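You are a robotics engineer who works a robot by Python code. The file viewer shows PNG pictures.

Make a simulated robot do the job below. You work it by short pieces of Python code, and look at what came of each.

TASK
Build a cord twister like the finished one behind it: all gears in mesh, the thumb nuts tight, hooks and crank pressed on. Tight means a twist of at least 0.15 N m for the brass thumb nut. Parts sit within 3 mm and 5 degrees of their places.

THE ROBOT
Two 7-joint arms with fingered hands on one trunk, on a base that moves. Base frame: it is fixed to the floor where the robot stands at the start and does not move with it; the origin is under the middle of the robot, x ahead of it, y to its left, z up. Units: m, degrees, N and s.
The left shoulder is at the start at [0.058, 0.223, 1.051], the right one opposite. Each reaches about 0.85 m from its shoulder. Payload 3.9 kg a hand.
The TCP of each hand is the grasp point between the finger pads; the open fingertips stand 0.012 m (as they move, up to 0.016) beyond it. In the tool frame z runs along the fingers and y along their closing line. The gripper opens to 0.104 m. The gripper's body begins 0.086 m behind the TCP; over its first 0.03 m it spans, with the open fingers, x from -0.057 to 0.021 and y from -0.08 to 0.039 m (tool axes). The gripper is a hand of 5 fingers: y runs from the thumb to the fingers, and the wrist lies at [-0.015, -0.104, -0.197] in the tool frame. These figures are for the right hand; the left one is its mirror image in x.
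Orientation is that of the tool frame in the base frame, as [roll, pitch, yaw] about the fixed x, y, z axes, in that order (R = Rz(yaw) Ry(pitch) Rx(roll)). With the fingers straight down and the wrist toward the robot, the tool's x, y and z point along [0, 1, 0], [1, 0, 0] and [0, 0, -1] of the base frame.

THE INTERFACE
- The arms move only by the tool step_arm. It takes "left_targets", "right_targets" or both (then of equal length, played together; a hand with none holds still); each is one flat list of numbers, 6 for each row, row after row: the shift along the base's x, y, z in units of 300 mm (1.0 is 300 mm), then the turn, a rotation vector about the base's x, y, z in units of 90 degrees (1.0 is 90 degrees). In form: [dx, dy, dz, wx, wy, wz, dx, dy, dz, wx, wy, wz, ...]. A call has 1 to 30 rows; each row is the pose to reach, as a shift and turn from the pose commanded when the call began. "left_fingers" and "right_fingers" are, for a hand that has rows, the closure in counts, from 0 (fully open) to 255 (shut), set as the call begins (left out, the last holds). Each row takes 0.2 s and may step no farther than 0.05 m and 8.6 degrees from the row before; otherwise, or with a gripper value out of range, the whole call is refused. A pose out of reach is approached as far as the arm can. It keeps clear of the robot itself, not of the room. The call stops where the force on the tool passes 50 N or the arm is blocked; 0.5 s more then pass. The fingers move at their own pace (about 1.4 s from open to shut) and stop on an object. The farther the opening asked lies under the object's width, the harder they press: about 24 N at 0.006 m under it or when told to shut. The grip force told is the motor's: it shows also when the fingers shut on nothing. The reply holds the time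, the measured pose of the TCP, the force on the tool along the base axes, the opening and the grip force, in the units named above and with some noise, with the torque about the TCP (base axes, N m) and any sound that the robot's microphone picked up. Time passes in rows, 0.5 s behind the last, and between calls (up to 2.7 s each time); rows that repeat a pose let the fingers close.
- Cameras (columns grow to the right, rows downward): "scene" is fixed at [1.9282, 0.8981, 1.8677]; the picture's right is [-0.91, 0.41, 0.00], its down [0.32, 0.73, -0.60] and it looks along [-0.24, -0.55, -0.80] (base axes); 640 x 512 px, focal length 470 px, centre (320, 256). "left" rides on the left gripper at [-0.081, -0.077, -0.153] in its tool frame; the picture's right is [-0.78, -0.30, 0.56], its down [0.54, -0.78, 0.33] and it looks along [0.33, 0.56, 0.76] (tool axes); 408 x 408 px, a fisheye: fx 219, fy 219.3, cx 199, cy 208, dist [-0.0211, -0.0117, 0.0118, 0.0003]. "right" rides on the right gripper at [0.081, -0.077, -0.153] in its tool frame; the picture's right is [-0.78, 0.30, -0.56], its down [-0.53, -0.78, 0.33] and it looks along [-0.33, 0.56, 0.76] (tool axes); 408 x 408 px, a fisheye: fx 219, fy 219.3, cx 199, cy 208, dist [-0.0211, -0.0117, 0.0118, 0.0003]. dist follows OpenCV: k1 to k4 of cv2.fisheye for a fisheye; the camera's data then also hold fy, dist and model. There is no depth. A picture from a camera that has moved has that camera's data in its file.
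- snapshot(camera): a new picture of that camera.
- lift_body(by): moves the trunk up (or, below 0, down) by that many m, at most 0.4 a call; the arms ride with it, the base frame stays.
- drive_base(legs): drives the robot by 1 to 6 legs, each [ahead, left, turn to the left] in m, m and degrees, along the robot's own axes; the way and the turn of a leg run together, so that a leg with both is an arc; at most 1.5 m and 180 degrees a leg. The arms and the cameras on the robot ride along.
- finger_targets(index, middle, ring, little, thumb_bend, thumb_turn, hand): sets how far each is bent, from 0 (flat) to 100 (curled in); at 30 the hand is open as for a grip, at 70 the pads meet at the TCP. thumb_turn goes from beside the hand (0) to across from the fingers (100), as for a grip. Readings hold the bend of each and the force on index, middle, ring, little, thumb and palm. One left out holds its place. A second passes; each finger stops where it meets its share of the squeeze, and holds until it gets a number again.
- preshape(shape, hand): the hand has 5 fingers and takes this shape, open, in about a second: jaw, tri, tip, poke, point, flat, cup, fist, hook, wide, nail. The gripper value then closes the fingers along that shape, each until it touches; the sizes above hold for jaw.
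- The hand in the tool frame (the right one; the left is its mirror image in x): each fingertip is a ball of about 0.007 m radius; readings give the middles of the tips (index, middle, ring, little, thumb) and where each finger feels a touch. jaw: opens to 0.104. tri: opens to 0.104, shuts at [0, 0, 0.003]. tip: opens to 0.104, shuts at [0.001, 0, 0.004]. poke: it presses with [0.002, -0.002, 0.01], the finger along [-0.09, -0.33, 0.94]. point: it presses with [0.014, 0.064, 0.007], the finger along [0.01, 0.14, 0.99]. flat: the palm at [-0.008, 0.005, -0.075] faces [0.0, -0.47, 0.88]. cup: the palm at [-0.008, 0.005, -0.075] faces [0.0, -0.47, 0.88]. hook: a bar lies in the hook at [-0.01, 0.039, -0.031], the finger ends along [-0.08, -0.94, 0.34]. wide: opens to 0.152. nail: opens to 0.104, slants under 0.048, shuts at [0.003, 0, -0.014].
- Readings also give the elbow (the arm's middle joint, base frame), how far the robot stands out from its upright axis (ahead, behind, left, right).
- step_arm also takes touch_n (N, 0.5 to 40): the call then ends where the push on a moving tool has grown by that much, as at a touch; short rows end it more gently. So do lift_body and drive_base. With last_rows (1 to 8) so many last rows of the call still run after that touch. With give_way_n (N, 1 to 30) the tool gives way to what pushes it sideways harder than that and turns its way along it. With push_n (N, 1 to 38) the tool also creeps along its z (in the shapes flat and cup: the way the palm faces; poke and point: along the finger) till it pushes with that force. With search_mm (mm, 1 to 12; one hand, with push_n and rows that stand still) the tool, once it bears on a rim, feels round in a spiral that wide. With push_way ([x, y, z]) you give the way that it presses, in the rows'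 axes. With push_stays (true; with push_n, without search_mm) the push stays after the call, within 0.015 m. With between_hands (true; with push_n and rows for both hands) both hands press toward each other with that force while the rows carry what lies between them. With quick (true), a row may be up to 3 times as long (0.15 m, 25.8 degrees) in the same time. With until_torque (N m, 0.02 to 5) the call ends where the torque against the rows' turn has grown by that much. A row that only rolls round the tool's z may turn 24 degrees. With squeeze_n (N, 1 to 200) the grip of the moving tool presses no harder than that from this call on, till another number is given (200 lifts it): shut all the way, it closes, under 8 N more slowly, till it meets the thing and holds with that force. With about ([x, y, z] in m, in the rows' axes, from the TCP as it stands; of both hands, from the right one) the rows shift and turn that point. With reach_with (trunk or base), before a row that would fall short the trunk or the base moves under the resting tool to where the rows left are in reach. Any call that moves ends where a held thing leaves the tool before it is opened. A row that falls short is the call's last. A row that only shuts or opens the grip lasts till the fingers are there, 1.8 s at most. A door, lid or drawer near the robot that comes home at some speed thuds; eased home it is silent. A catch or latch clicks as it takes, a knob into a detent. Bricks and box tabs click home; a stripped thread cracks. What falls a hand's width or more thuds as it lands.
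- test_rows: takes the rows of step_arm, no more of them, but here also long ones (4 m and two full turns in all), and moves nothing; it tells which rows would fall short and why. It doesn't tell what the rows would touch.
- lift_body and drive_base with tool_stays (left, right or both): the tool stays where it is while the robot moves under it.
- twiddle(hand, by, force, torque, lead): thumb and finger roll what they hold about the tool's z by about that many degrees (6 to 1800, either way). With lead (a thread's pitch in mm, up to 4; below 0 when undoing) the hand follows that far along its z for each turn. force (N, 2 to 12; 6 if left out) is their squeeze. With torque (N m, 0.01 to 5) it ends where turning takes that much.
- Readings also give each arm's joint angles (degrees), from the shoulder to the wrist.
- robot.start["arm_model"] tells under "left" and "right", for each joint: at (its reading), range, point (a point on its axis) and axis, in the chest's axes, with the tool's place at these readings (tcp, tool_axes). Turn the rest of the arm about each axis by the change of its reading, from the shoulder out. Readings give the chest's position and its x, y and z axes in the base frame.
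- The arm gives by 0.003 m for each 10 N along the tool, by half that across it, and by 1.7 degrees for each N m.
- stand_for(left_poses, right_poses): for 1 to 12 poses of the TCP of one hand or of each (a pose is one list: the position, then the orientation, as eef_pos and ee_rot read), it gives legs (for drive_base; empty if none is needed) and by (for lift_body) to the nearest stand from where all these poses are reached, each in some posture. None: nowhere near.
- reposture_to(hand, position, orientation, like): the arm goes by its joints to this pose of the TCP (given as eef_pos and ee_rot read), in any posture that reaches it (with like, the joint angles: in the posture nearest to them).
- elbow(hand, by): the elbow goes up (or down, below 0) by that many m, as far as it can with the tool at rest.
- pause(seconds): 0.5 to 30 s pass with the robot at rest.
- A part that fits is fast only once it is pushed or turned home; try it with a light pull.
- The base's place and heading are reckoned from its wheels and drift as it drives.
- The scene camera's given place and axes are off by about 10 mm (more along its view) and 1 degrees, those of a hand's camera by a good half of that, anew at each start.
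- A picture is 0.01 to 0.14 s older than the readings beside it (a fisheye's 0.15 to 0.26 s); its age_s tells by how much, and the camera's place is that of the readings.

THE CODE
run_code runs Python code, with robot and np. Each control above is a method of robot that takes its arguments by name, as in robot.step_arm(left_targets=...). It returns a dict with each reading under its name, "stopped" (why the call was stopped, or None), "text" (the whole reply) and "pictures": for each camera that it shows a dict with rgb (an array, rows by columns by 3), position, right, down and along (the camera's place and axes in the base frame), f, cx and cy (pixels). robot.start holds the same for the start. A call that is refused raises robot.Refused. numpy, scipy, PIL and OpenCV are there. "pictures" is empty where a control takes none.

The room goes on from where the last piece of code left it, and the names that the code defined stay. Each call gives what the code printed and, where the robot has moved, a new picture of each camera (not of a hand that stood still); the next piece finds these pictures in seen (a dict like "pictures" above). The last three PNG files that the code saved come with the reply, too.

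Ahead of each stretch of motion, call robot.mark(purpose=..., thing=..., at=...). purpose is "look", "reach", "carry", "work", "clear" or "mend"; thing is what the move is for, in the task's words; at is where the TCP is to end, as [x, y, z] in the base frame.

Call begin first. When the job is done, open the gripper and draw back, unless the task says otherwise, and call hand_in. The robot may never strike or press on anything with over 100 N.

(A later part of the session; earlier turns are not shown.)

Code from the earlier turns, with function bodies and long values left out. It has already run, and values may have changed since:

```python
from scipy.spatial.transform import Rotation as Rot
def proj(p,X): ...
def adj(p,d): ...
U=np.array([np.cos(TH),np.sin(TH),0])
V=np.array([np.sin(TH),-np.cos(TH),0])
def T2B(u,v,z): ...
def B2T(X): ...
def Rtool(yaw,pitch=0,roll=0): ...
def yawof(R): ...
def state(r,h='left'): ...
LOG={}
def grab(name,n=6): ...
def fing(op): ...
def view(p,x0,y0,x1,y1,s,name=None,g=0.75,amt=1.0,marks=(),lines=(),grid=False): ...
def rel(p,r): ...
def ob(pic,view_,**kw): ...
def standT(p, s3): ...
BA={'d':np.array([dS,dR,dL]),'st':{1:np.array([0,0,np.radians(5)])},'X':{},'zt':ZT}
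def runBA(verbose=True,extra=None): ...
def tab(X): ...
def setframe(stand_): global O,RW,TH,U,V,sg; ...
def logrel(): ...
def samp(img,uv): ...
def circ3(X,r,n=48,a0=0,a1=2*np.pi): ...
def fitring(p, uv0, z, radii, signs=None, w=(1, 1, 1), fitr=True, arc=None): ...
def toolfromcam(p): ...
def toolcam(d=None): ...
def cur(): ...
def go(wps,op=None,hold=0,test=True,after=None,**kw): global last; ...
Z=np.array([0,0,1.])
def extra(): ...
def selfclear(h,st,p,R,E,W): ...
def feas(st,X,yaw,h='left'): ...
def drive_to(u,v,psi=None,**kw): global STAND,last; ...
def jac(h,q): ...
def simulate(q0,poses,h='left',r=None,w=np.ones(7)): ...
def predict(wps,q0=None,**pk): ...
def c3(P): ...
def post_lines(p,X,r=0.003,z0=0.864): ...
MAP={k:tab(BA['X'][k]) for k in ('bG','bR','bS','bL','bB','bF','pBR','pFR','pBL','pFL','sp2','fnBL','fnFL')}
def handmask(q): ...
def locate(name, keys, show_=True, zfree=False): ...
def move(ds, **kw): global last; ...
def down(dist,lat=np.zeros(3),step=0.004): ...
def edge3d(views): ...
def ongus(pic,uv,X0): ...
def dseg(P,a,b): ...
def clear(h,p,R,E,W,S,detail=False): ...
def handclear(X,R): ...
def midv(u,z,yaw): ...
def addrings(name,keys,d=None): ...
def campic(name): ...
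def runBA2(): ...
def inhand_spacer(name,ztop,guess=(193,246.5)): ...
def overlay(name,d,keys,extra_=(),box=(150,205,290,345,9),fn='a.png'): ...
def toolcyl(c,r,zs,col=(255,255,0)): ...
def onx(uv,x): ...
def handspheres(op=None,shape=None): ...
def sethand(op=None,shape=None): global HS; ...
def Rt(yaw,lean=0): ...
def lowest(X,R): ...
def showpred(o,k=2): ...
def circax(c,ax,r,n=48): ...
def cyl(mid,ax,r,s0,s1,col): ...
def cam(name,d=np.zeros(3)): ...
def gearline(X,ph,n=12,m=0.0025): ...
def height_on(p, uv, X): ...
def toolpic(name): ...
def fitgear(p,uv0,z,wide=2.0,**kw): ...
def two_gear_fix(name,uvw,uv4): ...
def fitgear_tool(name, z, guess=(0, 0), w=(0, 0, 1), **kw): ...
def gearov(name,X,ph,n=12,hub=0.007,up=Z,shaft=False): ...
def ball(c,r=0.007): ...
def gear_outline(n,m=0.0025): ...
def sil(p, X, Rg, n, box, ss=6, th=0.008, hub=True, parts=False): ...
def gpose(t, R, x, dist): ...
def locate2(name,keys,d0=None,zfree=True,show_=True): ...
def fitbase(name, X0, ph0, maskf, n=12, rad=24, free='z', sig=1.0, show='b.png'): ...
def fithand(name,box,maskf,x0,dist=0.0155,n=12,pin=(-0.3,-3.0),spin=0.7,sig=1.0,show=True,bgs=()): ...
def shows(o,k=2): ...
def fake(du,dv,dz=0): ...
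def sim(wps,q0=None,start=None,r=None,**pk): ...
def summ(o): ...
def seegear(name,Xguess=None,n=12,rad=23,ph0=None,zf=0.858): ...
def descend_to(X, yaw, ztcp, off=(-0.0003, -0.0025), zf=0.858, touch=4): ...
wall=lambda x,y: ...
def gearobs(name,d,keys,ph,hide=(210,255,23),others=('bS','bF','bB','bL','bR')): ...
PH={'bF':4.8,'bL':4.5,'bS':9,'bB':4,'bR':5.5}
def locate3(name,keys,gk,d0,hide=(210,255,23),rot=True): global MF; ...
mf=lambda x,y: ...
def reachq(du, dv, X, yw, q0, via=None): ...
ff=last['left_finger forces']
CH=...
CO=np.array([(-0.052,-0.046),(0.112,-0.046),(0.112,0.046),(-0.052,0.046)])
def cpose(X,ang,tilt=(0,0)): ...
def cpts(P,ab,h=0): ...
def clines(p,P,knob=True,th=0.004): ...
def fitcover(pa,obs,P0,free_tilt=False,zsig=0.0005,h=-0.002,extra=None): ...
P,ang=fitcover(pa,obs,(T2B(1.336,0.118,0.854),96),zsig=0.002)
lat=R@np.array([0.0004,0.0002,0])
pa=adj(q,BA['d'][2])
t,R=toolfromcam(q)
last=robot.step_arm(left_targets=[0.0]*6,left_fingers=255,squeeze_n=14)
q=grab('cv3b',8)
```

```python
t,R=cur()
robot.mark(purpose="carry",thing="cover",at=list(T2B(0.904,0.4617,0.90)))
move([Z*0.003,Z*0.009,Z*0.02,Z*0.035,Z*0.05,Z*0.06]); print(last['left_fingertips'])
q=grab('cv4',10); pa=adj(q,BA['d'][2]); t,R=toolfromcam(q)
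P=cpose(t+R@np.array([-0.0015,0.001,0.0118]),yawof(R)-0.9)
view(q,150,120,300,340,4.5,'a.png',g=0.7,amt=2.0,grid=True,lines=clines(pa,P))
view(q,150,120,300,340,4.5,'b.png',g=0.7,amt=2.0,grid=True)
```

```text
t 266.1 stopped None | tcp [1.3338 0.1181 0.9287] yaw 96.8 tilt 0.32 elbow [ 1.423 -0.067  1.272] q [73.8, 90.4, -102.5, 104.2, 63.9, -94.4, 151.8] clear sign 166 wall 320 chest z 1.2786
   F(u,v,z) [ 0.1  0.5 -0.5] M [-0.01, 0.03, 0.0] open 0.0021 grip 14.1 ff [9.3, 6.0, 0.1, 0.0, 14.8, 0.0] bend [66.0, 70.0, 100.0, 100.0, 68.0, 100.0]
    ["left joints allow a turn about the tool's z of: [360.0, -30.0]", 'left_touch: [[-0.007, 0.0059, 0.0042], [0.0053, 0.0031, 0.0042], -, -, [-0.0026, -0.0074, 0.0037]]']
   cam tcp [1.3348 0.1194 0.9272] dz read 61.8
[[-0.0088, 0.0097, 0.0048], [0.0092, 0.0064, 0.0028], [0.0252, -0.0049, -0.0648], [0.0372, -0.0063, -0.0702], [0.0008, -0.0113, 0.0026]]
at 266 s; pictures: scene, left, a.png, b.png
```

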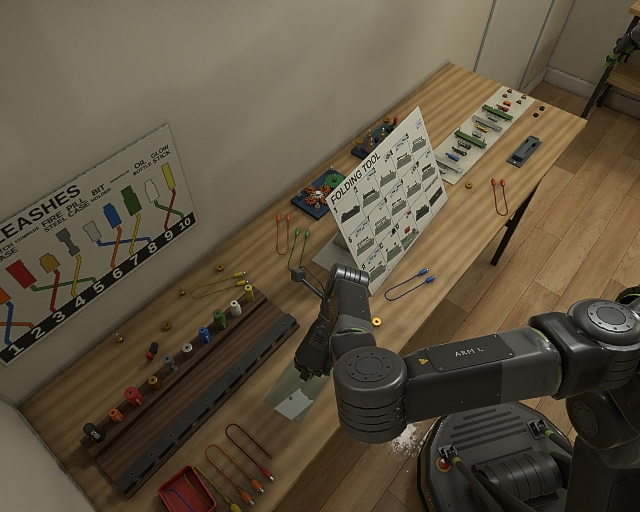

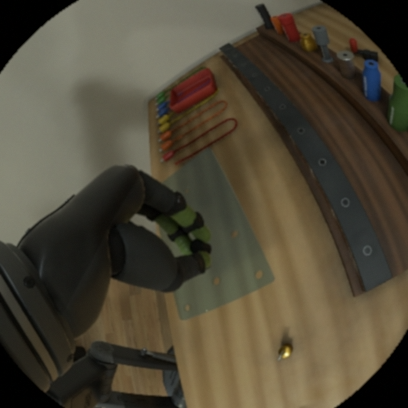

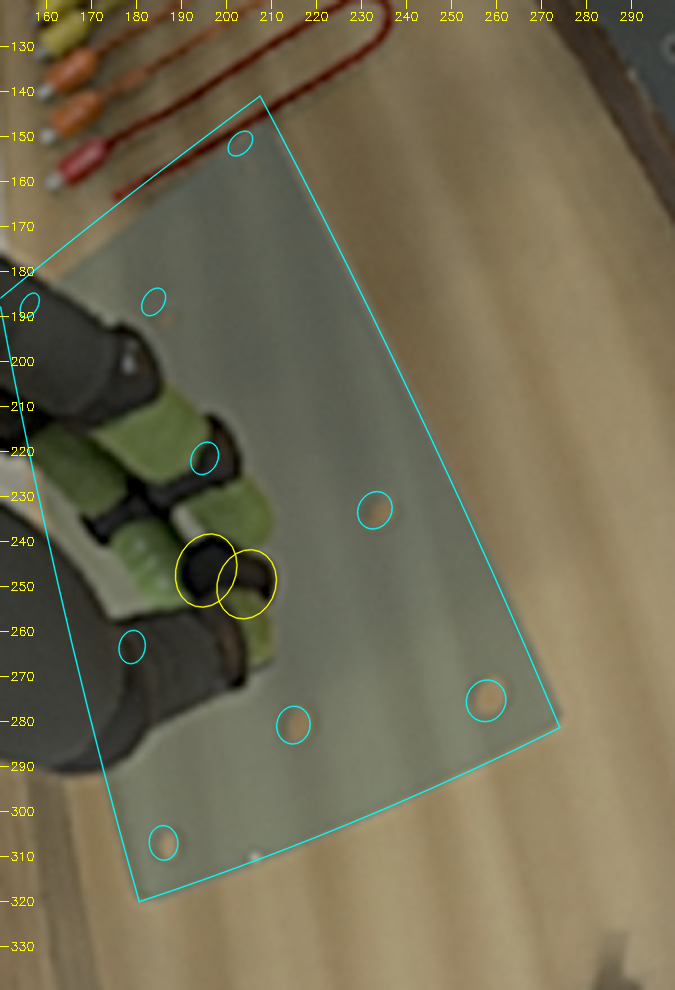

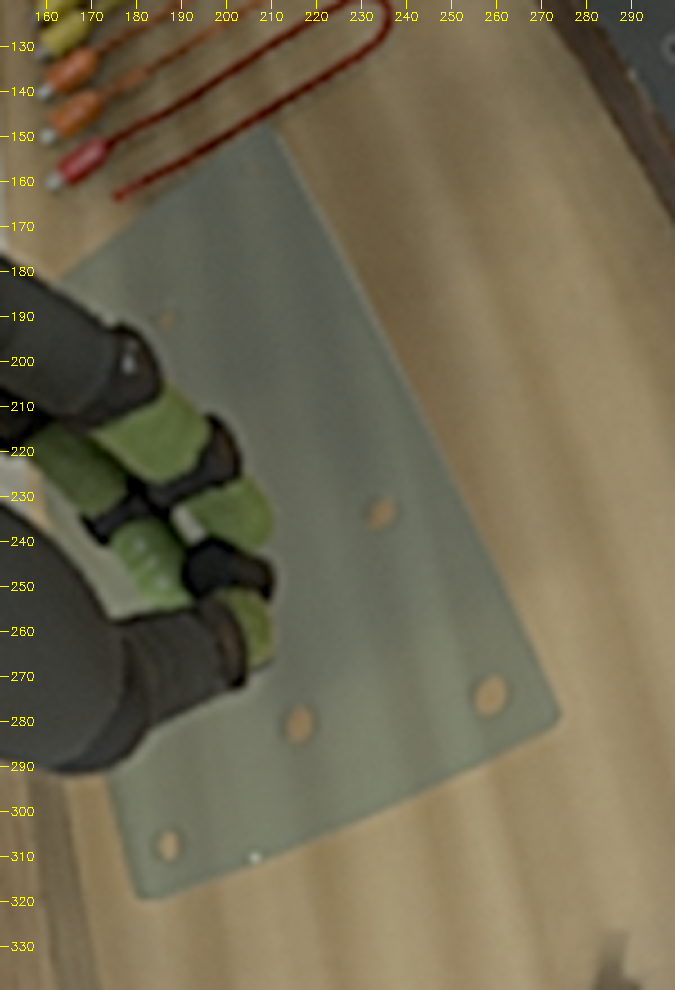

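```python
obs=[('G',(186.7,190.8)),('B',(234,233.7)),('L',(216,280.7)),('pBL',(258.4,274.2)),('pFL',(187,307.5)),((0.112,-0.046,-0.001),(209,146.5)),((0,0,0.012),(196.3,246.5))]
P,ang=fitcover(pa,obs,(t+R@np.array([-0.0015,0.001,0.0118]),yawof(R)-0.9),free_tilt=True,zsig=0.001)
CT=(R.T@(P[0]-t),R.T@P[1]); print('in tool',np.round(CT[0]*1e3,1),np.round(CT[1],3),'yaw diff',ang-yawof(R))
view(q,150,120,300,340,4.5,'a.png',g=0.7,amt=2.0,grid=True,lines=clines(pa,P))
sethand(0.014,'tri')
def coverclear(o):
    out=[]
    for x in o:
        X=T2B(*x[5]); Rr=Rt(x[6]); Pc=(X+Rr@CT[0],Rr@CT[1]); C=np.array([B2T(c) for c in cpts(Pc,CO)]); out.append([C[:,0].min(),C[:,0].max(),C[:,1].min(),C[:,1].max(),C[:,2].min()])
    return np.array(out)
wps=[(T2B(1.32,0.15,0.975),Rt(55)),(T2B(1.29,0.19,0.98),Rt(-20))]
o1=sim(wps); print(summ(o1)); print(np.round(coverclear(o1)[::3],3))
here=B2T(np.r_[last['robot x, y, heading'][:2],0]); print(here)
for st_ in ((0.97,-0.18),(0.95,-0.15),(0.99,-0.15)):
    du,dv=st_[0]-here[0],st_[1]-here[1]; s0=T2B(1.29+du,0.19+dv,0.98)
    o2=sim([(T2B(1.17,0.455,0.965),Rt(-88)),(T2B(0.904,0.462,0.945),Rt(-90)),(T2B(0.904,0.462,0.90),Rt(-90))],q0=o1[-1][0],start=(s0,Rt(-20)),r=fake(du,dv)); print(st_,summ(o2)); print(np.round(coverclear(o2)[::3],3))
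```

```text
cover [1.3357 0.1204 0.9143] ang 97.44 tilt [0.28 3.53] res [-0.2  0.  -0.1 -0.2 -0.1  0.1 -0.1 -0.1 -0.   0.2  0.2 -0.1  0.5  0. ]
in tool [-1.2  0.8 12.8] [[ 0.009  1.    -0.002]
 [ 0.998 -0.009  0.059]
 [ 0.059 -0.003 -0.998]] yaw diff 0.5406121129766603
sign 142 wall 321 self 321 err 0.000 lim 21 endq [ 67 107 -93 104  75 -29  24]
[[1.28  1.449 0.071 0.172 0.912]
 [1.262 1.447 0.08  0.219 0.937]
 [1.248 1.432 0.086 0.262 0.956]
 [1.243 1.401 0.099 0.287 0.957]
 [1.248 1.356 0.121 0.293 0.959]
 [1.215 1.349 0.126 0.309 0.96 ]]
[ 0.9898 -0.4024  0.    ]
(0.97, -0.18) sign 48 wall 28 self 292 err 0.000 lim 31 endq [ 74  47 -97  57 126 -45 -64]
[[1.176 1.326 0.349 0.536 0.96 ]
 [1.118 1.299 0.359 0.54  0.955]
 [1.076 1.263 0.38  0.526 0.95 ]
 [1.037 1.205 0.406 0.505 0.944]
 [0.921 1.087 0.41  0.506 0.935]
 [0.807 0.972 0.414 0.508 0.923]]
(0.95, -0.15) sign 59 wall 28 self 306 err 0.000 lim 31 endq [  75   54 -101   70  124  -40  -59]
[[1.157 1.307 0.377 0.564 0.96 ]
 [1.105 1.287 0.378 0.558 0.955]
 [1.071 1.257 0.389 0.535 0.95 ]
 [1.037 1.205 0.406 0.505 0.944]
 [0.921 1.087 0.41  0.506 0.935]
 [0.807 0.972 0.414 0.508 0.923]]
(0.99, -0.15) sign 59 wall 28 self 295 err 0.000 lim 35 endq [ 74  48 -97  66 120 -41 -55]
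[[1.195 1.344 0.377 0.564 0.96 ]
 [1.13  1.311 0.378 0.558 0.955]
 [1.082 1.268 0.389 0.535 0.95 ]
 [1.037 1.205 0.406 0.505 0.944]
 [0.921 1.087 0.41  0.506 0.935]
 [0.807 0.972 0.414 0.508 0.923]]
at 266 s; pictures: a.png
```

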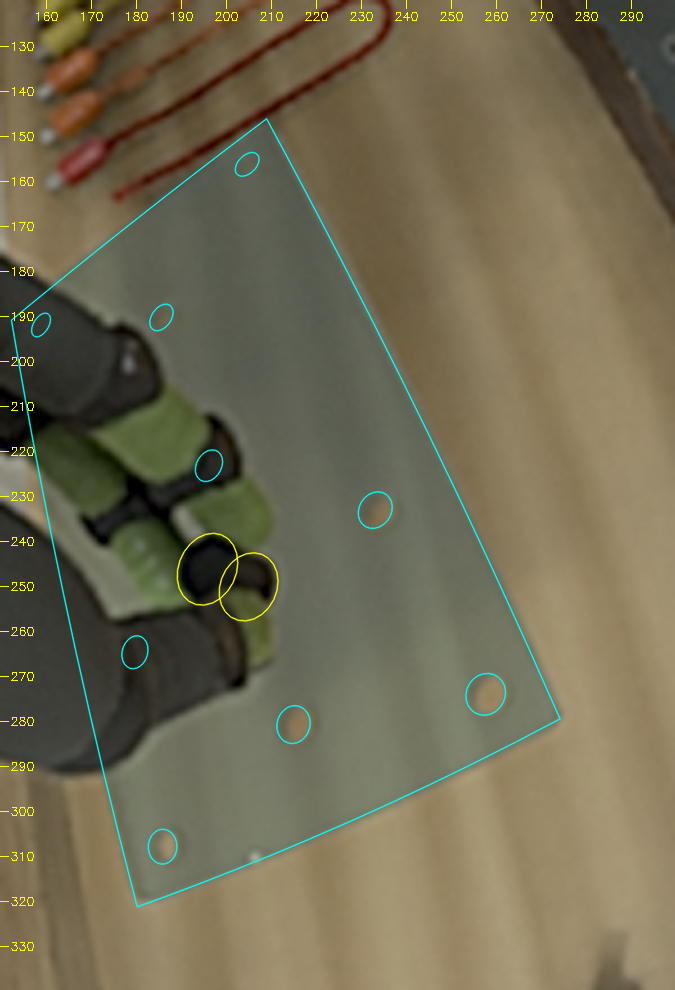

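```python
wps=[(T2B(1.32,0.135,0.975),Rt(60)),(T2B(1.27,0.165,0.98),Rt(-40))]
o1=sim(wps); print(summ(o1)); print(np.round(coverclear(o1)[::4],3))
go(wps,step=0.045,rstep=7.5,blend=0.03)
M4=np.array([0.97,-0.16]); drive_to(*M4)
q=grab('cv5',8); pa=adj(q,BA['d'][2]); t,R=toolfromcam(q)
P=(t+R@CT[0],R@CT[1])
view(q,150,120,300,340,4.5,'a.png',g=0.7,amt=2.0,grid=True,lines=clines(pa,P))
```

```text
sign 146 wall 323 self 305 err 0.000 lim 21 endq [ 64 108 -92 104 104 -27 -18]
[[1.279 1.448 0.069 0.171 0.913]
 [1.255 1.443 0.071 0.224 0.95 ]
 [1.239 1.41  0.075 0.261 0.957]
 [1.24  1.351 0.095 0.269 0.958]
 [1.193 1.339 0.095 0.281 0.96 ]]
t 270.5 stopped None | tcp [1.2708 0.1656 0.9804] yaw -40.3 tilt 0.40 elbow [ 1.467 -0.149  1.317] q [63.4, 108.6, -90.9, 104.6, 103.9, -26.4, -18.6] clear sign 161 wall 337 chest z 1.2794
   F(u,v,z) [ 0.3  0.1 -1.8] M [0.0, 0.01, -0.01] open 0.0027 grip 14.1 ff [10.9, 6.5, 0.0, 0.0, 15.0, 0.0] bend [68.0, 70.0, 100.0, 100.0, 68.0, 100.0]
    ["left joints allow a turn about the tool's z of: [160.0, 0.0]", 'left_touch: [[-0.0075, 0.006, 0.0045], [0.0046, 0.0034, 0.004], -, -, [-0.0007, -0.0072, 0.0035]]']
   cam tcp [1.2697 0.1654 0.9799] yaw -40.2 z axis [ 0.0015  0.0017 -1.    ]
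leg [0.209 0.125 0.   ]
robot [ 0.9724 -0.1686  0.    ] -35.46830962816654
t 272.8 stopped None | tcp [1.2507 0.4074 0.9795] yaw -40.3 tilt 0.22 elbow [1.447 0.094 1.315] q [63.7, 108.6, -91.1, 104.5, 104.5, -26.4, -19.0] clear sign 137 wall 95 chest z 1.2794
   F(u,v,z) [ 0.1 -1.5 -1. ] M [0.04, 0.03, -0.01] open 0.0029 grip 14.0 ff [13.2, 8.3, 0.1, 0.0, 16.8, 0.0] bend [68.0, 70.0, 100.0, 100.0, 68.0, 100.0]
    ['left_touch: [[-0.0066, 0.0058, 0.0042], [0.0042, 0.0035, 0.0064], -, -, [-0.0017, -0.0071, 0.0033]]']
at 273 s; pictures: scene, right, left, a.png
```

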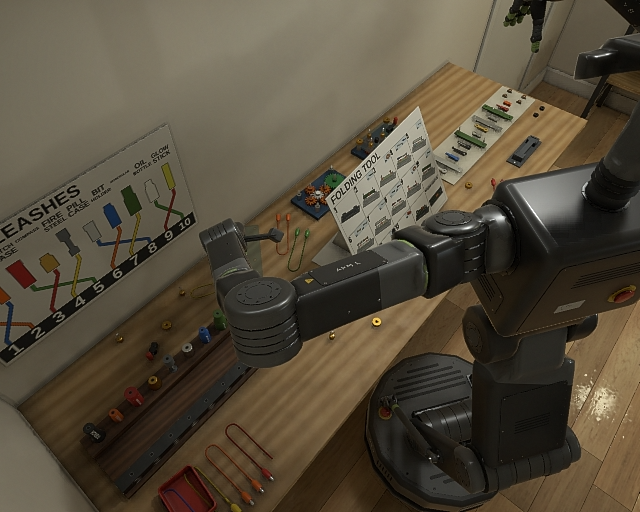

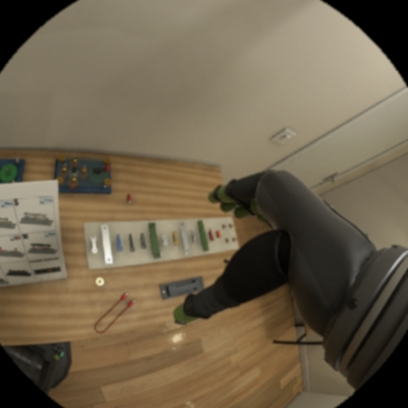

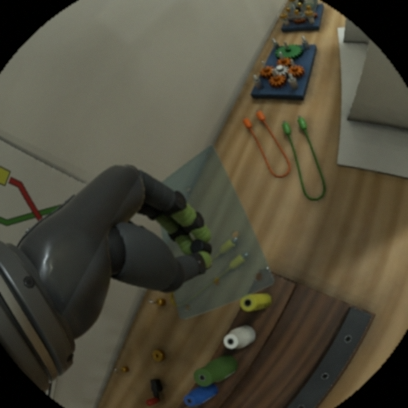

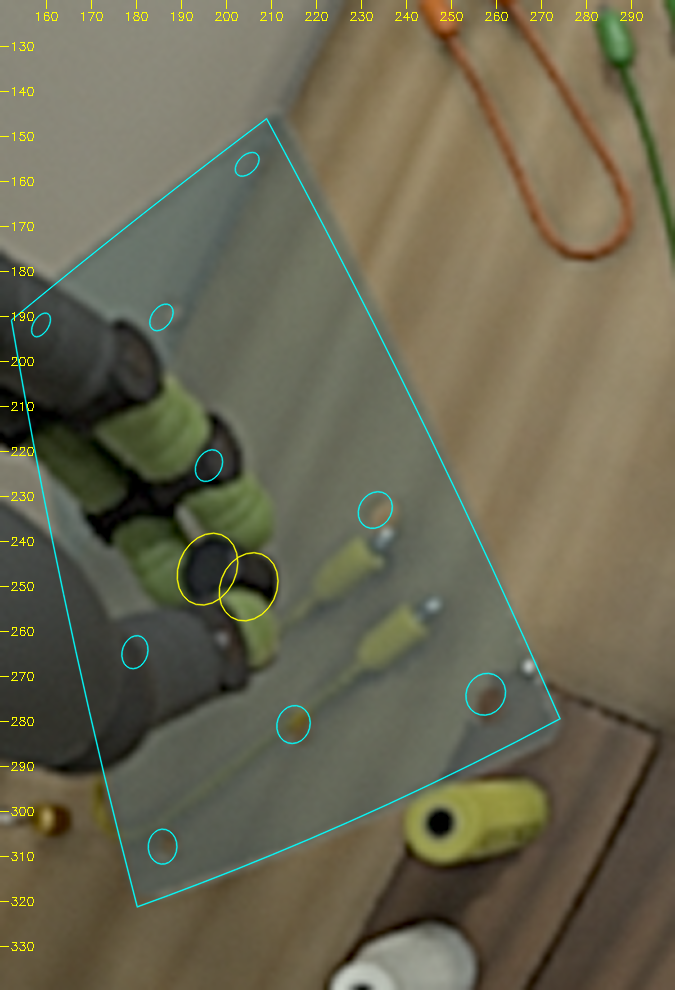

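```python
R2=Rtool(-90,-3)
tg=T2B(*MAP['bS'][:2],0.94)+(-0.003*U+0.002*V)-R2@CT[0]*[1,1,0]
wps=[(T2B(1.16,0.445,0.965),Rtool(-82,-2)),(T2B(1.03,0.462,0.955),R2),(tg,R2)]
o=sim(wps); print(summ(o)); print(np.round(coverclear(o)[::2],3))
go(wps,step=0.035,rstep=6,blend=0.04)
q=grab('cv6',14); pa=adj(q,BA['d'][2]); t,R=toolfromcam(q)
P=(t+R@CT[0],R@CT[1])
view(q,150,120,300,340,4.5,'a.png',g=0.7,amt=2.0,grid=True,lines=clines(pa,P))
view(q,150,120,300,340,4.5,'b.png',g=0.7,amt=2.0,grid=True)
```

```text
sign 63 wall 25 self 305 err 0.000 lim 32 endq [ 77  53 -97  68 124 -44 -58]
[[1.131 1.31  0.341 0.523 0.958]
 [1.092 1.279 0.356 0.521 0.954]
 [1.06  1.245 0.375 0.514 0.949]
 [1.021 1.195 0.394 0.506 0.944]
 [0.952 1.12  0.408 0.507 0.938]
 [0.88  1.044 0.415 0.509 0.931]
 [0.806 0.971 0.417 0.51  0.922]]
t 276.5 stopped None | tcp [0.9005 0.4667 0.9434] yaw -89.8 tilt 3.10 elbow [1.229 0.288 1.232] q [77.1, 53.2, -96.1, 68.9, 123.4, -43.8, -57.5] clear sign 64 wall 23 chest z 1.2806
   F(u,v,z) [-0.2 -0.2 -0.7] M [-0.05, -0.04, 0.01] open 0.0034 grip 13.9 ff [11.6, 4.7, 0.0, 0.0, 14.3, 0.0] bend [68.0, 70.0, 100.0, 100.0, 68.0, 100.0]
    ["left joints allow a turn about the tool's z of: [50.0, -20.0]", 'left_touch: [[-0.0056, 0.0057, 0.0042], [0.0046, 0.0041, 0.0029], -, -, [-0.0015, -0.0069, 0.0037]]']
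   cam tcp [0.9017 0.4645 0.9434] yaw -89.8 z axis [-0.0016 -0.0533 -0.9986]
at 276 s; pictures: scene, left, a.png, b.png
```

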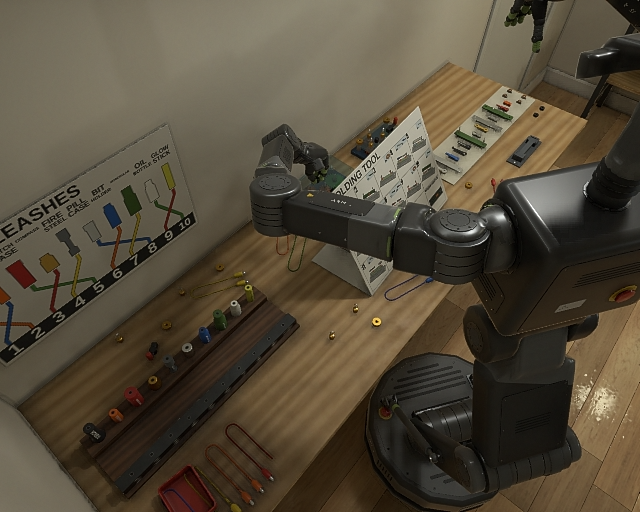

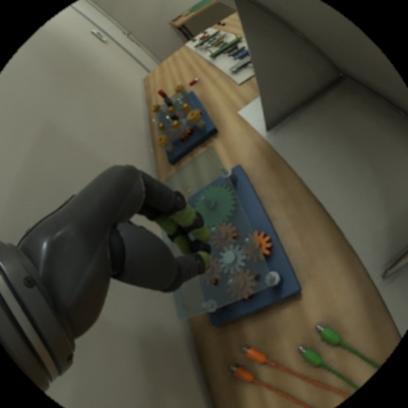

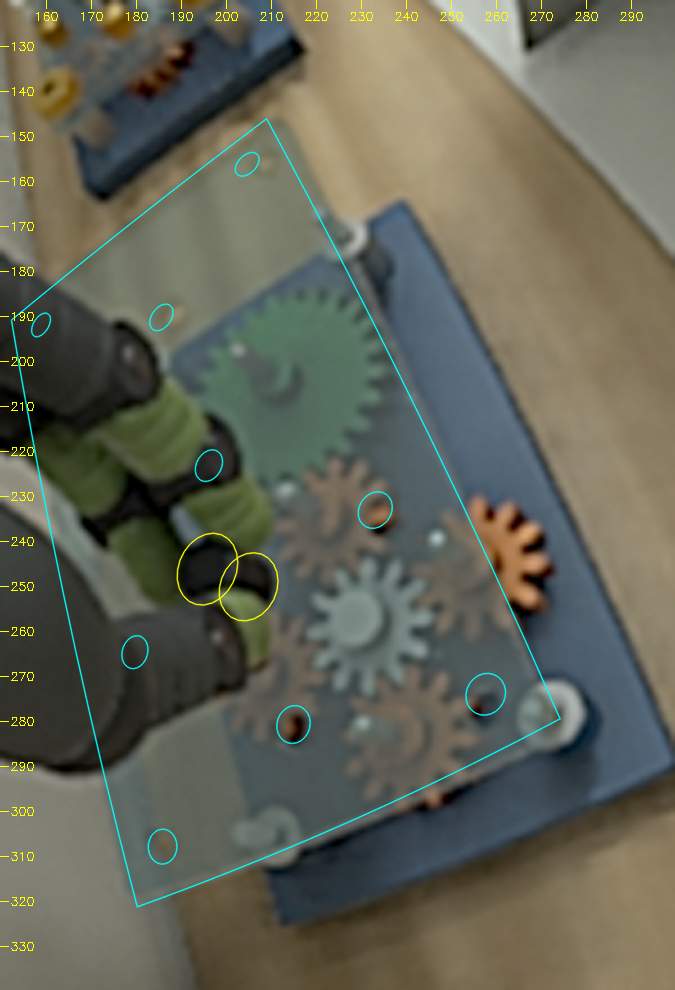

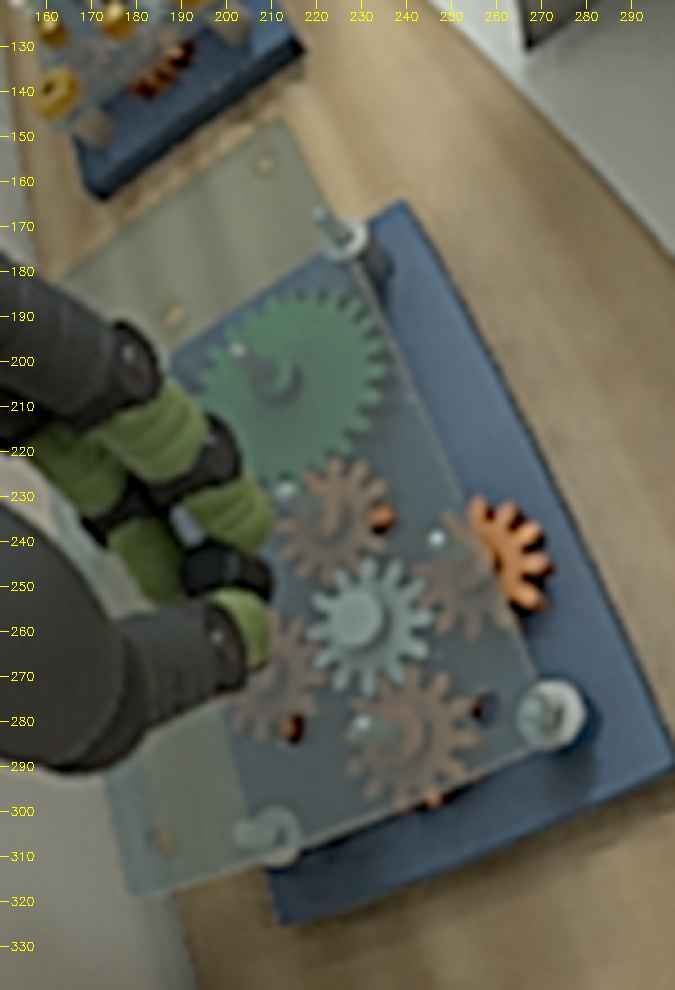

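```python
MAP['spFL']=[MAP['pFL'][0],MAP['pFL'][1],0.883]
obs=[('G',(188.5,189.8)),('pBR',(208.3,155.8)),('B',(234.3,235)),('L',(214.7,281.3)),('pBL',(256.5,276.8)),('pFL',(186.3,307)),((0,0,0.012),(196.3,246.5))]
P,ang=fitcover(pa,obs,(t+R@CT[0],-90.5),free_tilt=True,zsig=0.0007)
CT=(R.T@(P[0]-t),R.T@P[1]); print('in tool',np.round(CT[0]*1e3,1))
d=locate3('cv6',['spFR','spBL','spFL'],['bS','bL','bR'],-0.002*U+0.002*V,hide=(200,250,14))
def blines(pa):
    L=[(proj(pa,gearline(MF([*MAP[k][:2],0.876]),PH[k])),(255,0,255)) for k in ('bL','bF','bB','bR','bS')]
    L+=[(proj(pa,circ3(MF(MAP[k]),0.007)),(255,0,255)) for k in ('spFR','spFL','spBL')]
    L+=[(proj(pa,circ3(MF([*MAP[k][:2],0.901]),0.003)),(255,255,0)) for k in ('bL','bF','bB','bR','bG')]
    L+=[(proj(pa,circ3(MF(MAP[k]),0.003)),(255,255,0)) for k in ('pFR','pFL','pBL')]
    return L
view(q,170,140,300,330,5.3,'a.png',g=0.7,amt=2.0,grid=True,lines=clines(pa,P,False)+blines(pa))
def offs(P):
    pairs=(('L','bL'),('R','bR'),('B','bF'),('F','bB'),('G','bG'),('pBL','pFL'),('pFL','pBL'),('pBR','pFR'),('pFR','pBR'))
    Hh=np.array([cpts(P,CH[a],-0.004)[0] for a,b in pairs]); Tt=np.array([MF([*MAP[b][:2],0.902 if b[0]=='b' else 0.896]) for a,b in pairs])
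    c=P[0]; r=(Hh-c)[:,:2]; e=(Tt-Hh)[:,:2]; A=np.zeros((18,3)); A[0::2,0]=1; A[1::2,1]=1; A[0::2,2]=-r[:,1]; A[1::2,2]=r[:,0]
    x=np.linalg.lstsq(A,e.ravel(),rcond=None)[0]; sh=np.r_[x[:2],0]
    print('shift u,v mm',np.round([sh@U*1e3,sh@V*1e3],2),'turn %.2f'%np.degrees(x[2]),'gap mm',dict(zip([b for a,b in pairs],np.round((Hh-Tt)[:,2]*1e3,1).tolist())),'resid',np.round(np.abs(A@x-e.ravel()).max()*1e3,2))
    return sh,np.degrees(x[2]),(Hh-Tt)[:,2]
sh,tn,gap=offs(P)
```

```text
cover [0.9002 0.4636 0.9302] ang -91.45 tilt [-1.33  0.5 ] res [ 0.2 -0.1 -0.1 -0.1 -0.3 -0.3  0.1  0.2  0.1 -0.1 -0.4 -0.   0.3  0.4]
in tool [-0.9  0.7 13.2]
fit xy [0.14 0.02 9.25] cost 0.9
fit xy [-0.21 -0.01  2.75] cost 131.6
fit xy [-0.3   0.38  4.46] cost 56.3
map shift [-6.98  0.91  1.16] rot -0.12 {'bS': [-0.11, -0.14], 'bL': [-0.08, 0.21], 'bR': [0.31, -0.0], 'spFR': [0.04, 0.44], 'spBL': [-0.49, 0.05], 'spFL': [0.25, -1.38]}
shift u,v mm [-3.06 -0.68] turn 0.56 gap mm {'bL': 23.3, 'bR': 22.8, 'bF': 23.8, 'bB': 22.4, 'bG': 22.4, 'pFL': 30.3, 'pBL': 28.6, 'pFR': 29.0, 'pBR': 27.3} resid 0.79
at 276 s; pictures: a.png
```

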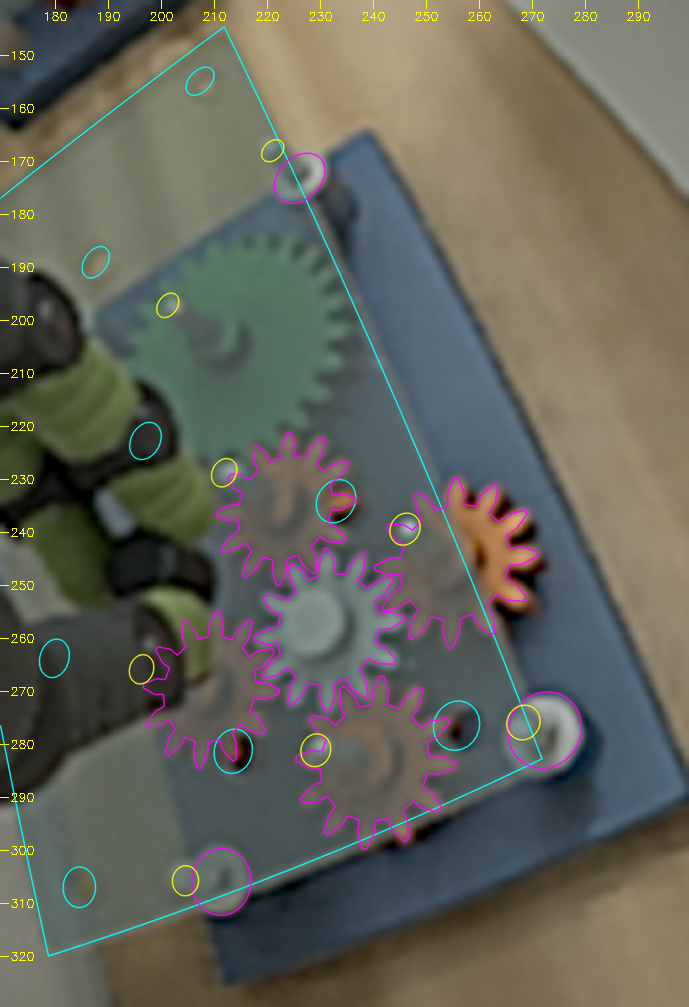

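```python
t,R=cur()
w=np.array([0,0,tn]); lat=sh.copy()
move([np.r_[lat*0.6-Z*0.005,w*0.6],np.r_[lat-Z*0.013,w],np.r_[lat-Z*0.018,w]],touch_n=3)
q=grab('cv7',14); pa=adj(q,BA['d'][2]); t,R=toolfromcam(q)
P=(t+R@CT[0],R@CT[1])
d=locate3('cv7',['spFR','spBL','spFL'],['bS','bL','bR'],d*[1,1,0],hide=(200,250,14))
view(q,170,140,300,330,5.3,'a.png',g=0.7,amt=2.0,grid=True,lines=clines(pa,P,False)+blines(pa))
view(q,170,140,300,330,5.3,'b.png',g=0.7,amt=2.0,grid=True)
sh,tn,gap=offs(P)
```

```text
t 277.7 stopped None | tcp [0.8984 0.4638 0.9254] yaw -89.4 tilt 3.10 elbow [1.221 0.289 1.221] q [74.8, 52.0, -95.5, 67.5, 123.5, -42.3, -58.3] clear sign 66 wall 27 chest z 1.2806
   F(u,v,z) [ 0.5 -0.5 -0.4] M [-0.01, -0.05, 0.0] open 0.0034 grip 14.0 ff [11.6, 4.7, 0.0, 0.0, 14.2, 0.0] bend [68.0, 70.0, 100.0, 100.0, 68.0, 100.0]
    ["left joints allow a turn about the tool's z of: [50.0, -20.0]", 'left_touch: [[-0.0067, 0.0062, 0.004], [0.0053, 0.0044, 0.0025], -, -, [-0.0014, -0.0071, 0.0043]]']
   cam tcp [0.8979 0.4635 0.9241] dz read -18.0
fit xy [-1.15 -0.67  8.6 ] cost 1.5
fit xy [-1.57 -0.26  1.39] cost 108.7
fit xy [-2.03 -0.46  4.66] cost 119.5
map shift [-8.63  1.55 -2.01] rot -0.30 {'bS': [-0.26, -0.09], 'bL': [0.13, 0.38], 'bR': [0.21, 0.26], 'spBL': [-0.39, -0.02], 'spFL': [0.07, -1.4]}
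shift u,v mm [-0.94  1.05] turn -0.08 gap mm {'bL': 7.2, 'bR': 6.7, 'bF': 7.7, 'bB': 6.3, 'bG': 6.3, 'pFL': 14.1, 'pBL': 12.5, 'pFR': 12.9, 'pBR': 11.3} resid 0.8
at 278 s; pictures: scene, left, a.png, b.png
```

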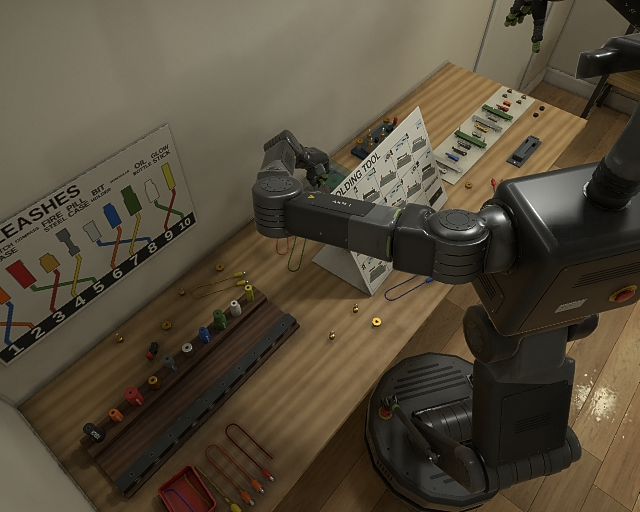

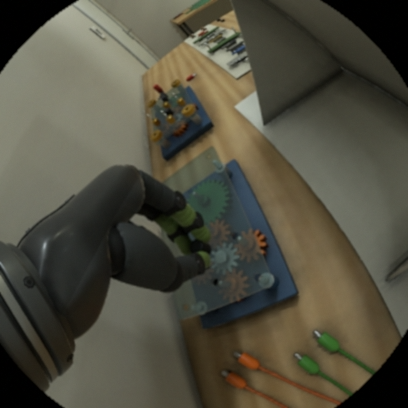

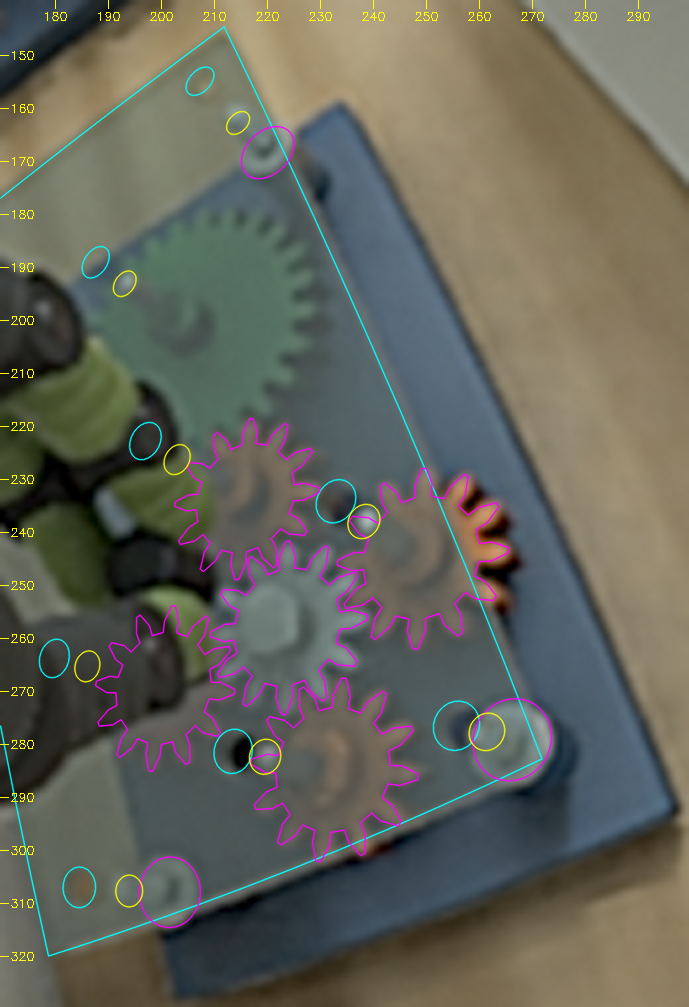

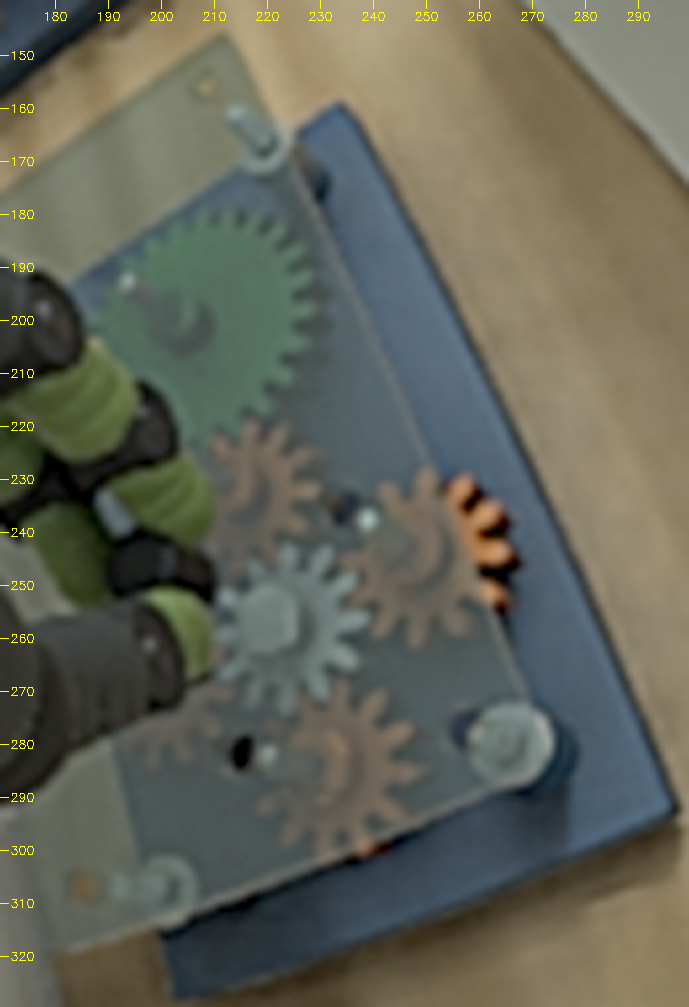

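```python
for k,(a,b) in {'FL':(0.042,-0.036),'BL':(0.042,0.036),'FR':(-0.102,-0.036),'BR':(-0.102,0.036)}.items():
    th=np.radians(0.9); uu=MAP['bS'][0]+a*np.cos(th)-b*np.sin(th); vv=MAP['bS'][1]+a*np.sin(th)+b*np.cos(th); print(k,MAP['p'+k][:2],round(uu,4),round(vv,4))
    MAP['p'+k]=[uu,vv,0.896]; MAP['sp'+k]=[uu,vv,0.883]
lat=-0.0004*U+0.0005*V
move(down(0.027,lat,0.003),touch_n=3)
q=grab('cv8',12); pa=adj(q,BA['d'][2]); t,R=toolfromcam(q)
view(q,150,130,300,330,5,'b.png',g=0.7,amt=2.0,grid=True)
```

```text
FL [0.9458 0.4265] 0.9466 0.4263
BL [0.9463 0.4989] 0.9455 0.4983
FR [0.8028 0.4244] 0.8027 0.4241
BR [0.8016 0.4967] 0.8015 0.4961
t 279.9 stopped stopped in row 9 (left hand): the force on the tool changed by as much as was asked; the commanded pose now lies on the row's line, as far along as the tool got | tcp [0.8976 0.4659 0.9076] yaw -89.4 tilt 3.10 elbow [1.221 0.285 1.208] q [72.1, 50.7, -94.1, 65.2, 123.9, -41.7, -60.4] clear sign 64 wall 25 chest z 1.2806
   F(u,v,z) [ 0.2  0.3 -0.7] M [0.05, -0.02, 0.03] open 0.0033 grip 13.8 ff [11.5, 4.8, 0.1, 0.1, 14.1, 0.0] bend [68.0, 70.0, 100.0, 100.0, 68.0, 100.0]
    ["left joints allow a turn about the tool's z of: [40.0, -20.0]", "stopped in row 9 (left hand): the force on the tool changed by as much as was asked; the commanded pose now lies on the row's line, as far along as the tool got", 'left_touch: [[-0.0061, 0.0055, 0.0039], [0.0046, 0.004, 0.0034], -, -, [-0.0005, -0.0068, 0.0039]]']
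   cam tcp [0.898  0.4631 0.9055] dz read -17.8
at 280 s; pictures: scene, left, b.png
```

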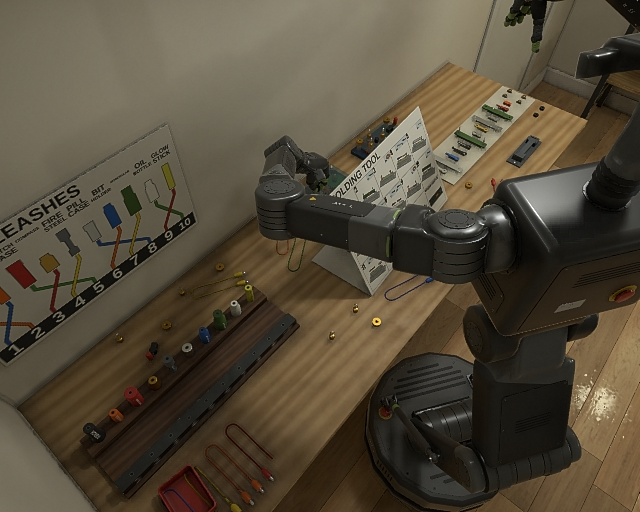

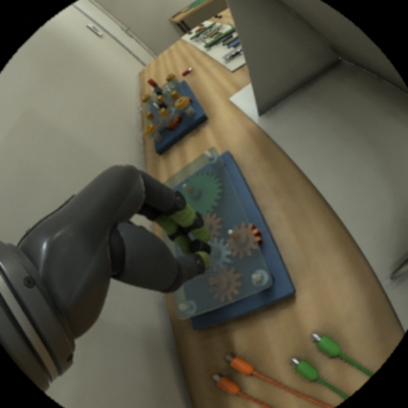

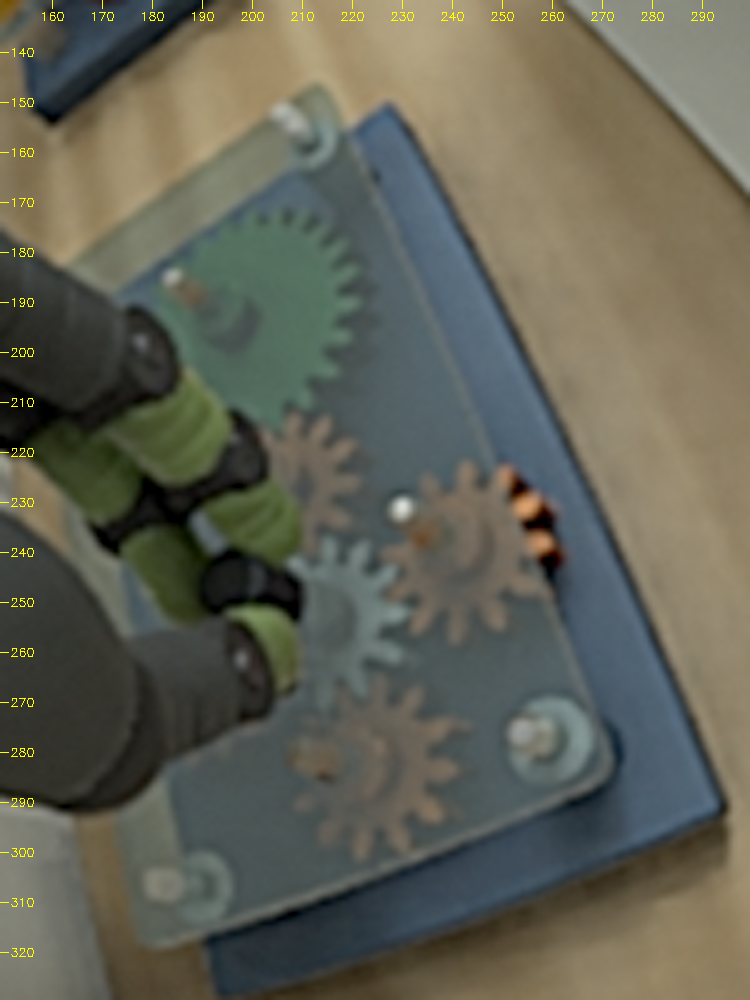

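```python
move([np.zeros(3)]*7,push_n=4)
q=grab('cv9',12); pa=adj(q,BA['d'][2]); t,R=toolfromcam(q)
view(q,150,130,300,330,5,'b.png',g=0.7,amt=2.0,grid=True)
```

```text
t 281.5 stopped None | tcp [0.897  0.4651 0.9035] yaw -89.4 tilt 3.20 elbow [1.218 0.281 1.207] q [71.4, 50.3, -93.6, 64.4, 124.1, -41.6, -61.1] clear sign 60 wall 26 chest z 1.2798
   F(u,v,z) [0.4 0.6 3.9] M [0.03, -0.07, 0.0] open 0.0037 grip 14.0 ff [11.6, 5.0, 0.0, 0.0, 17.9, 0.0] bend [68.0, 70.0, 100.0, 100.0, 68.0, 100.0]
    ["left joints allow a turn about the tool's z of: [40.0, -20.0]", 'left_mean force: [0.13, 0.06, 1.17]', 'left_touch: [[-0.0055, 0.0063, 0.0031], [0.0049, 0.0042, 0.0034], -, -, [-0.0017, -0.0075, 0.0055]]']
   cam tcp [0.8975 0.4637 0.9033] dz read -4.1
at 282 s; pictures: scene, left, b.png
```

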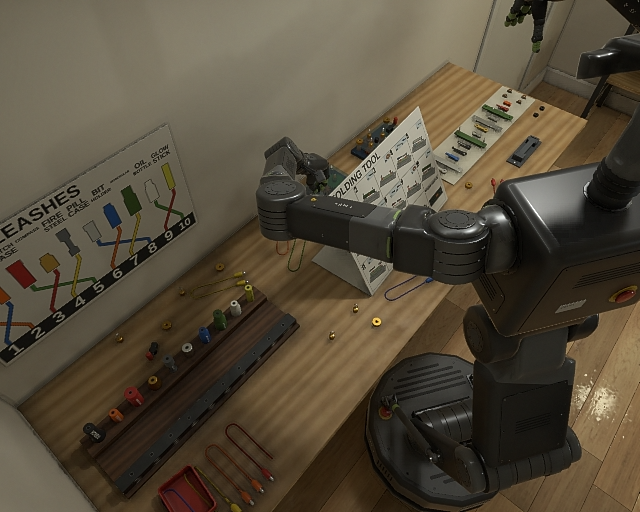

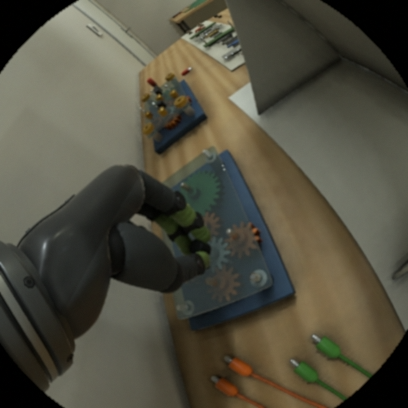

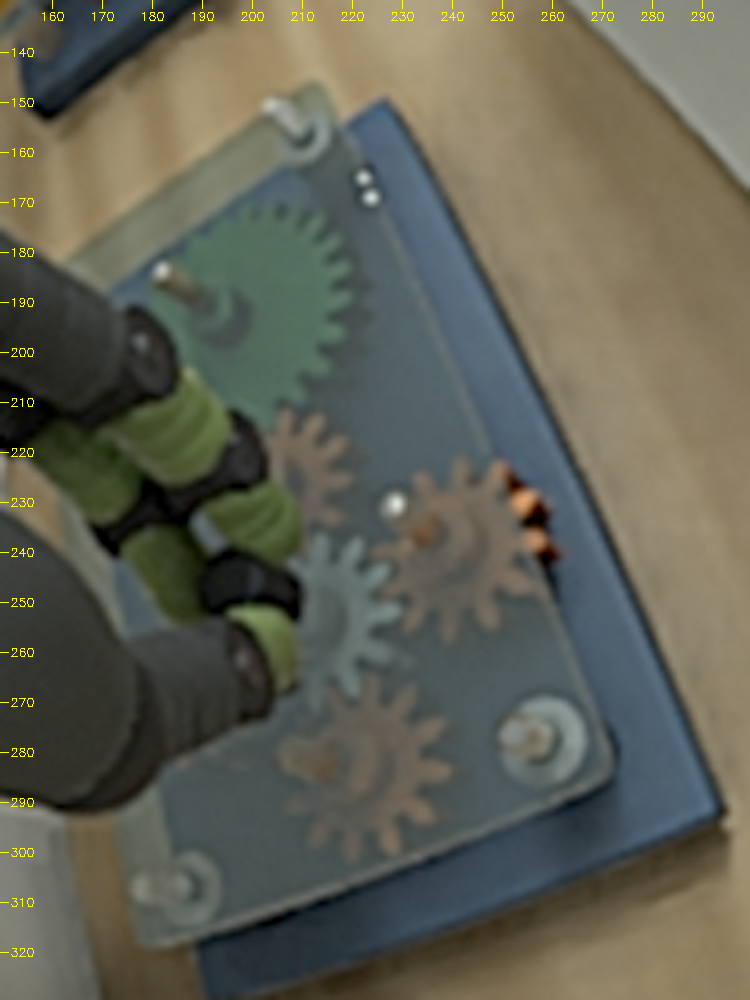

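```python
t,R=cur()
robot.mark(purpose="clear",thing="cover",at=list(t+Z*0.05))
wv=Rot.from_matrix(Rt(-88)@R.T).as_rotvec()*180/np.pi
move([np.zeros(3),np.zeros(3),Z*0.007,np.r_[Z*0.022,wv*0.4],np.r_[Z*0.042,wv],np.r_[Z*0.05,wv]],op=0.018)
q=grab('cv10',14); pa=adj(q,BA['d'][2]); t,R=toolfromcam(q)
d=locate3('cv10',['spFR','spBL','spFL'],['bS','bL','bR'],d*[1,1,0],hide=(200,250,14))
P=cpose(MF([*MAP['bS'][:2],0.8875]),-90.9)
view(q,180,150,310,330,5.5,'a.png',g=0.7,amt=2.0,grid=True,lines=clines(pa,P))
view(q,180,150,310,330,5.5,'b.png',g=0.7,amt=2.0,grid=True)
```

```text
t 284.4 stopped None | tcp [0.8974 0.4647 0.9506] yaw -88.1 tilt 0.22 elbow [1.228 0.284 1.236] q [79.0, 52.6, -96.3, 70.4, 117.0, -45.0, -49.3] clear sign 57 wall 29 chest z 1.2794
   F(u,v,z) [ 0.4 -0.  -0.7] M [0.0, 0.01, 0.01] open 0.0181 grip 0.1 ff [0.1, 0.0, 0.0, 0.0, 0.0, 0.0] bend [64.0, 63.0, 95.0, 96.0, 63.0, 100.0]
    ["left joints allow a turn about the tool's z of: [50.0, -20.0]"]
   cam tcp [0.8979 0.4644 0.9507] dz read 47.1
fit xy [-0.23 -0.1  10.28] cost 0.4
fit xy [-0.63 -0.06  3.85] cost 30.3
fit xy [-0.33 -0.23  4.63] cost 32.0
map shift [-7.19  1.51  1.56] rot -0.15 {'bS': [-0.06, 0.0], 'bL': [0.04, 0.36], 'bR': [-0.07, 0.08], 'spFR': [0.09, 0.13], 'spBL': [-0.42, -0.15], 'spFL': [0.44, -0.85]}
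at 284 s; pictures: scene, right, left, a.png, b.png
```

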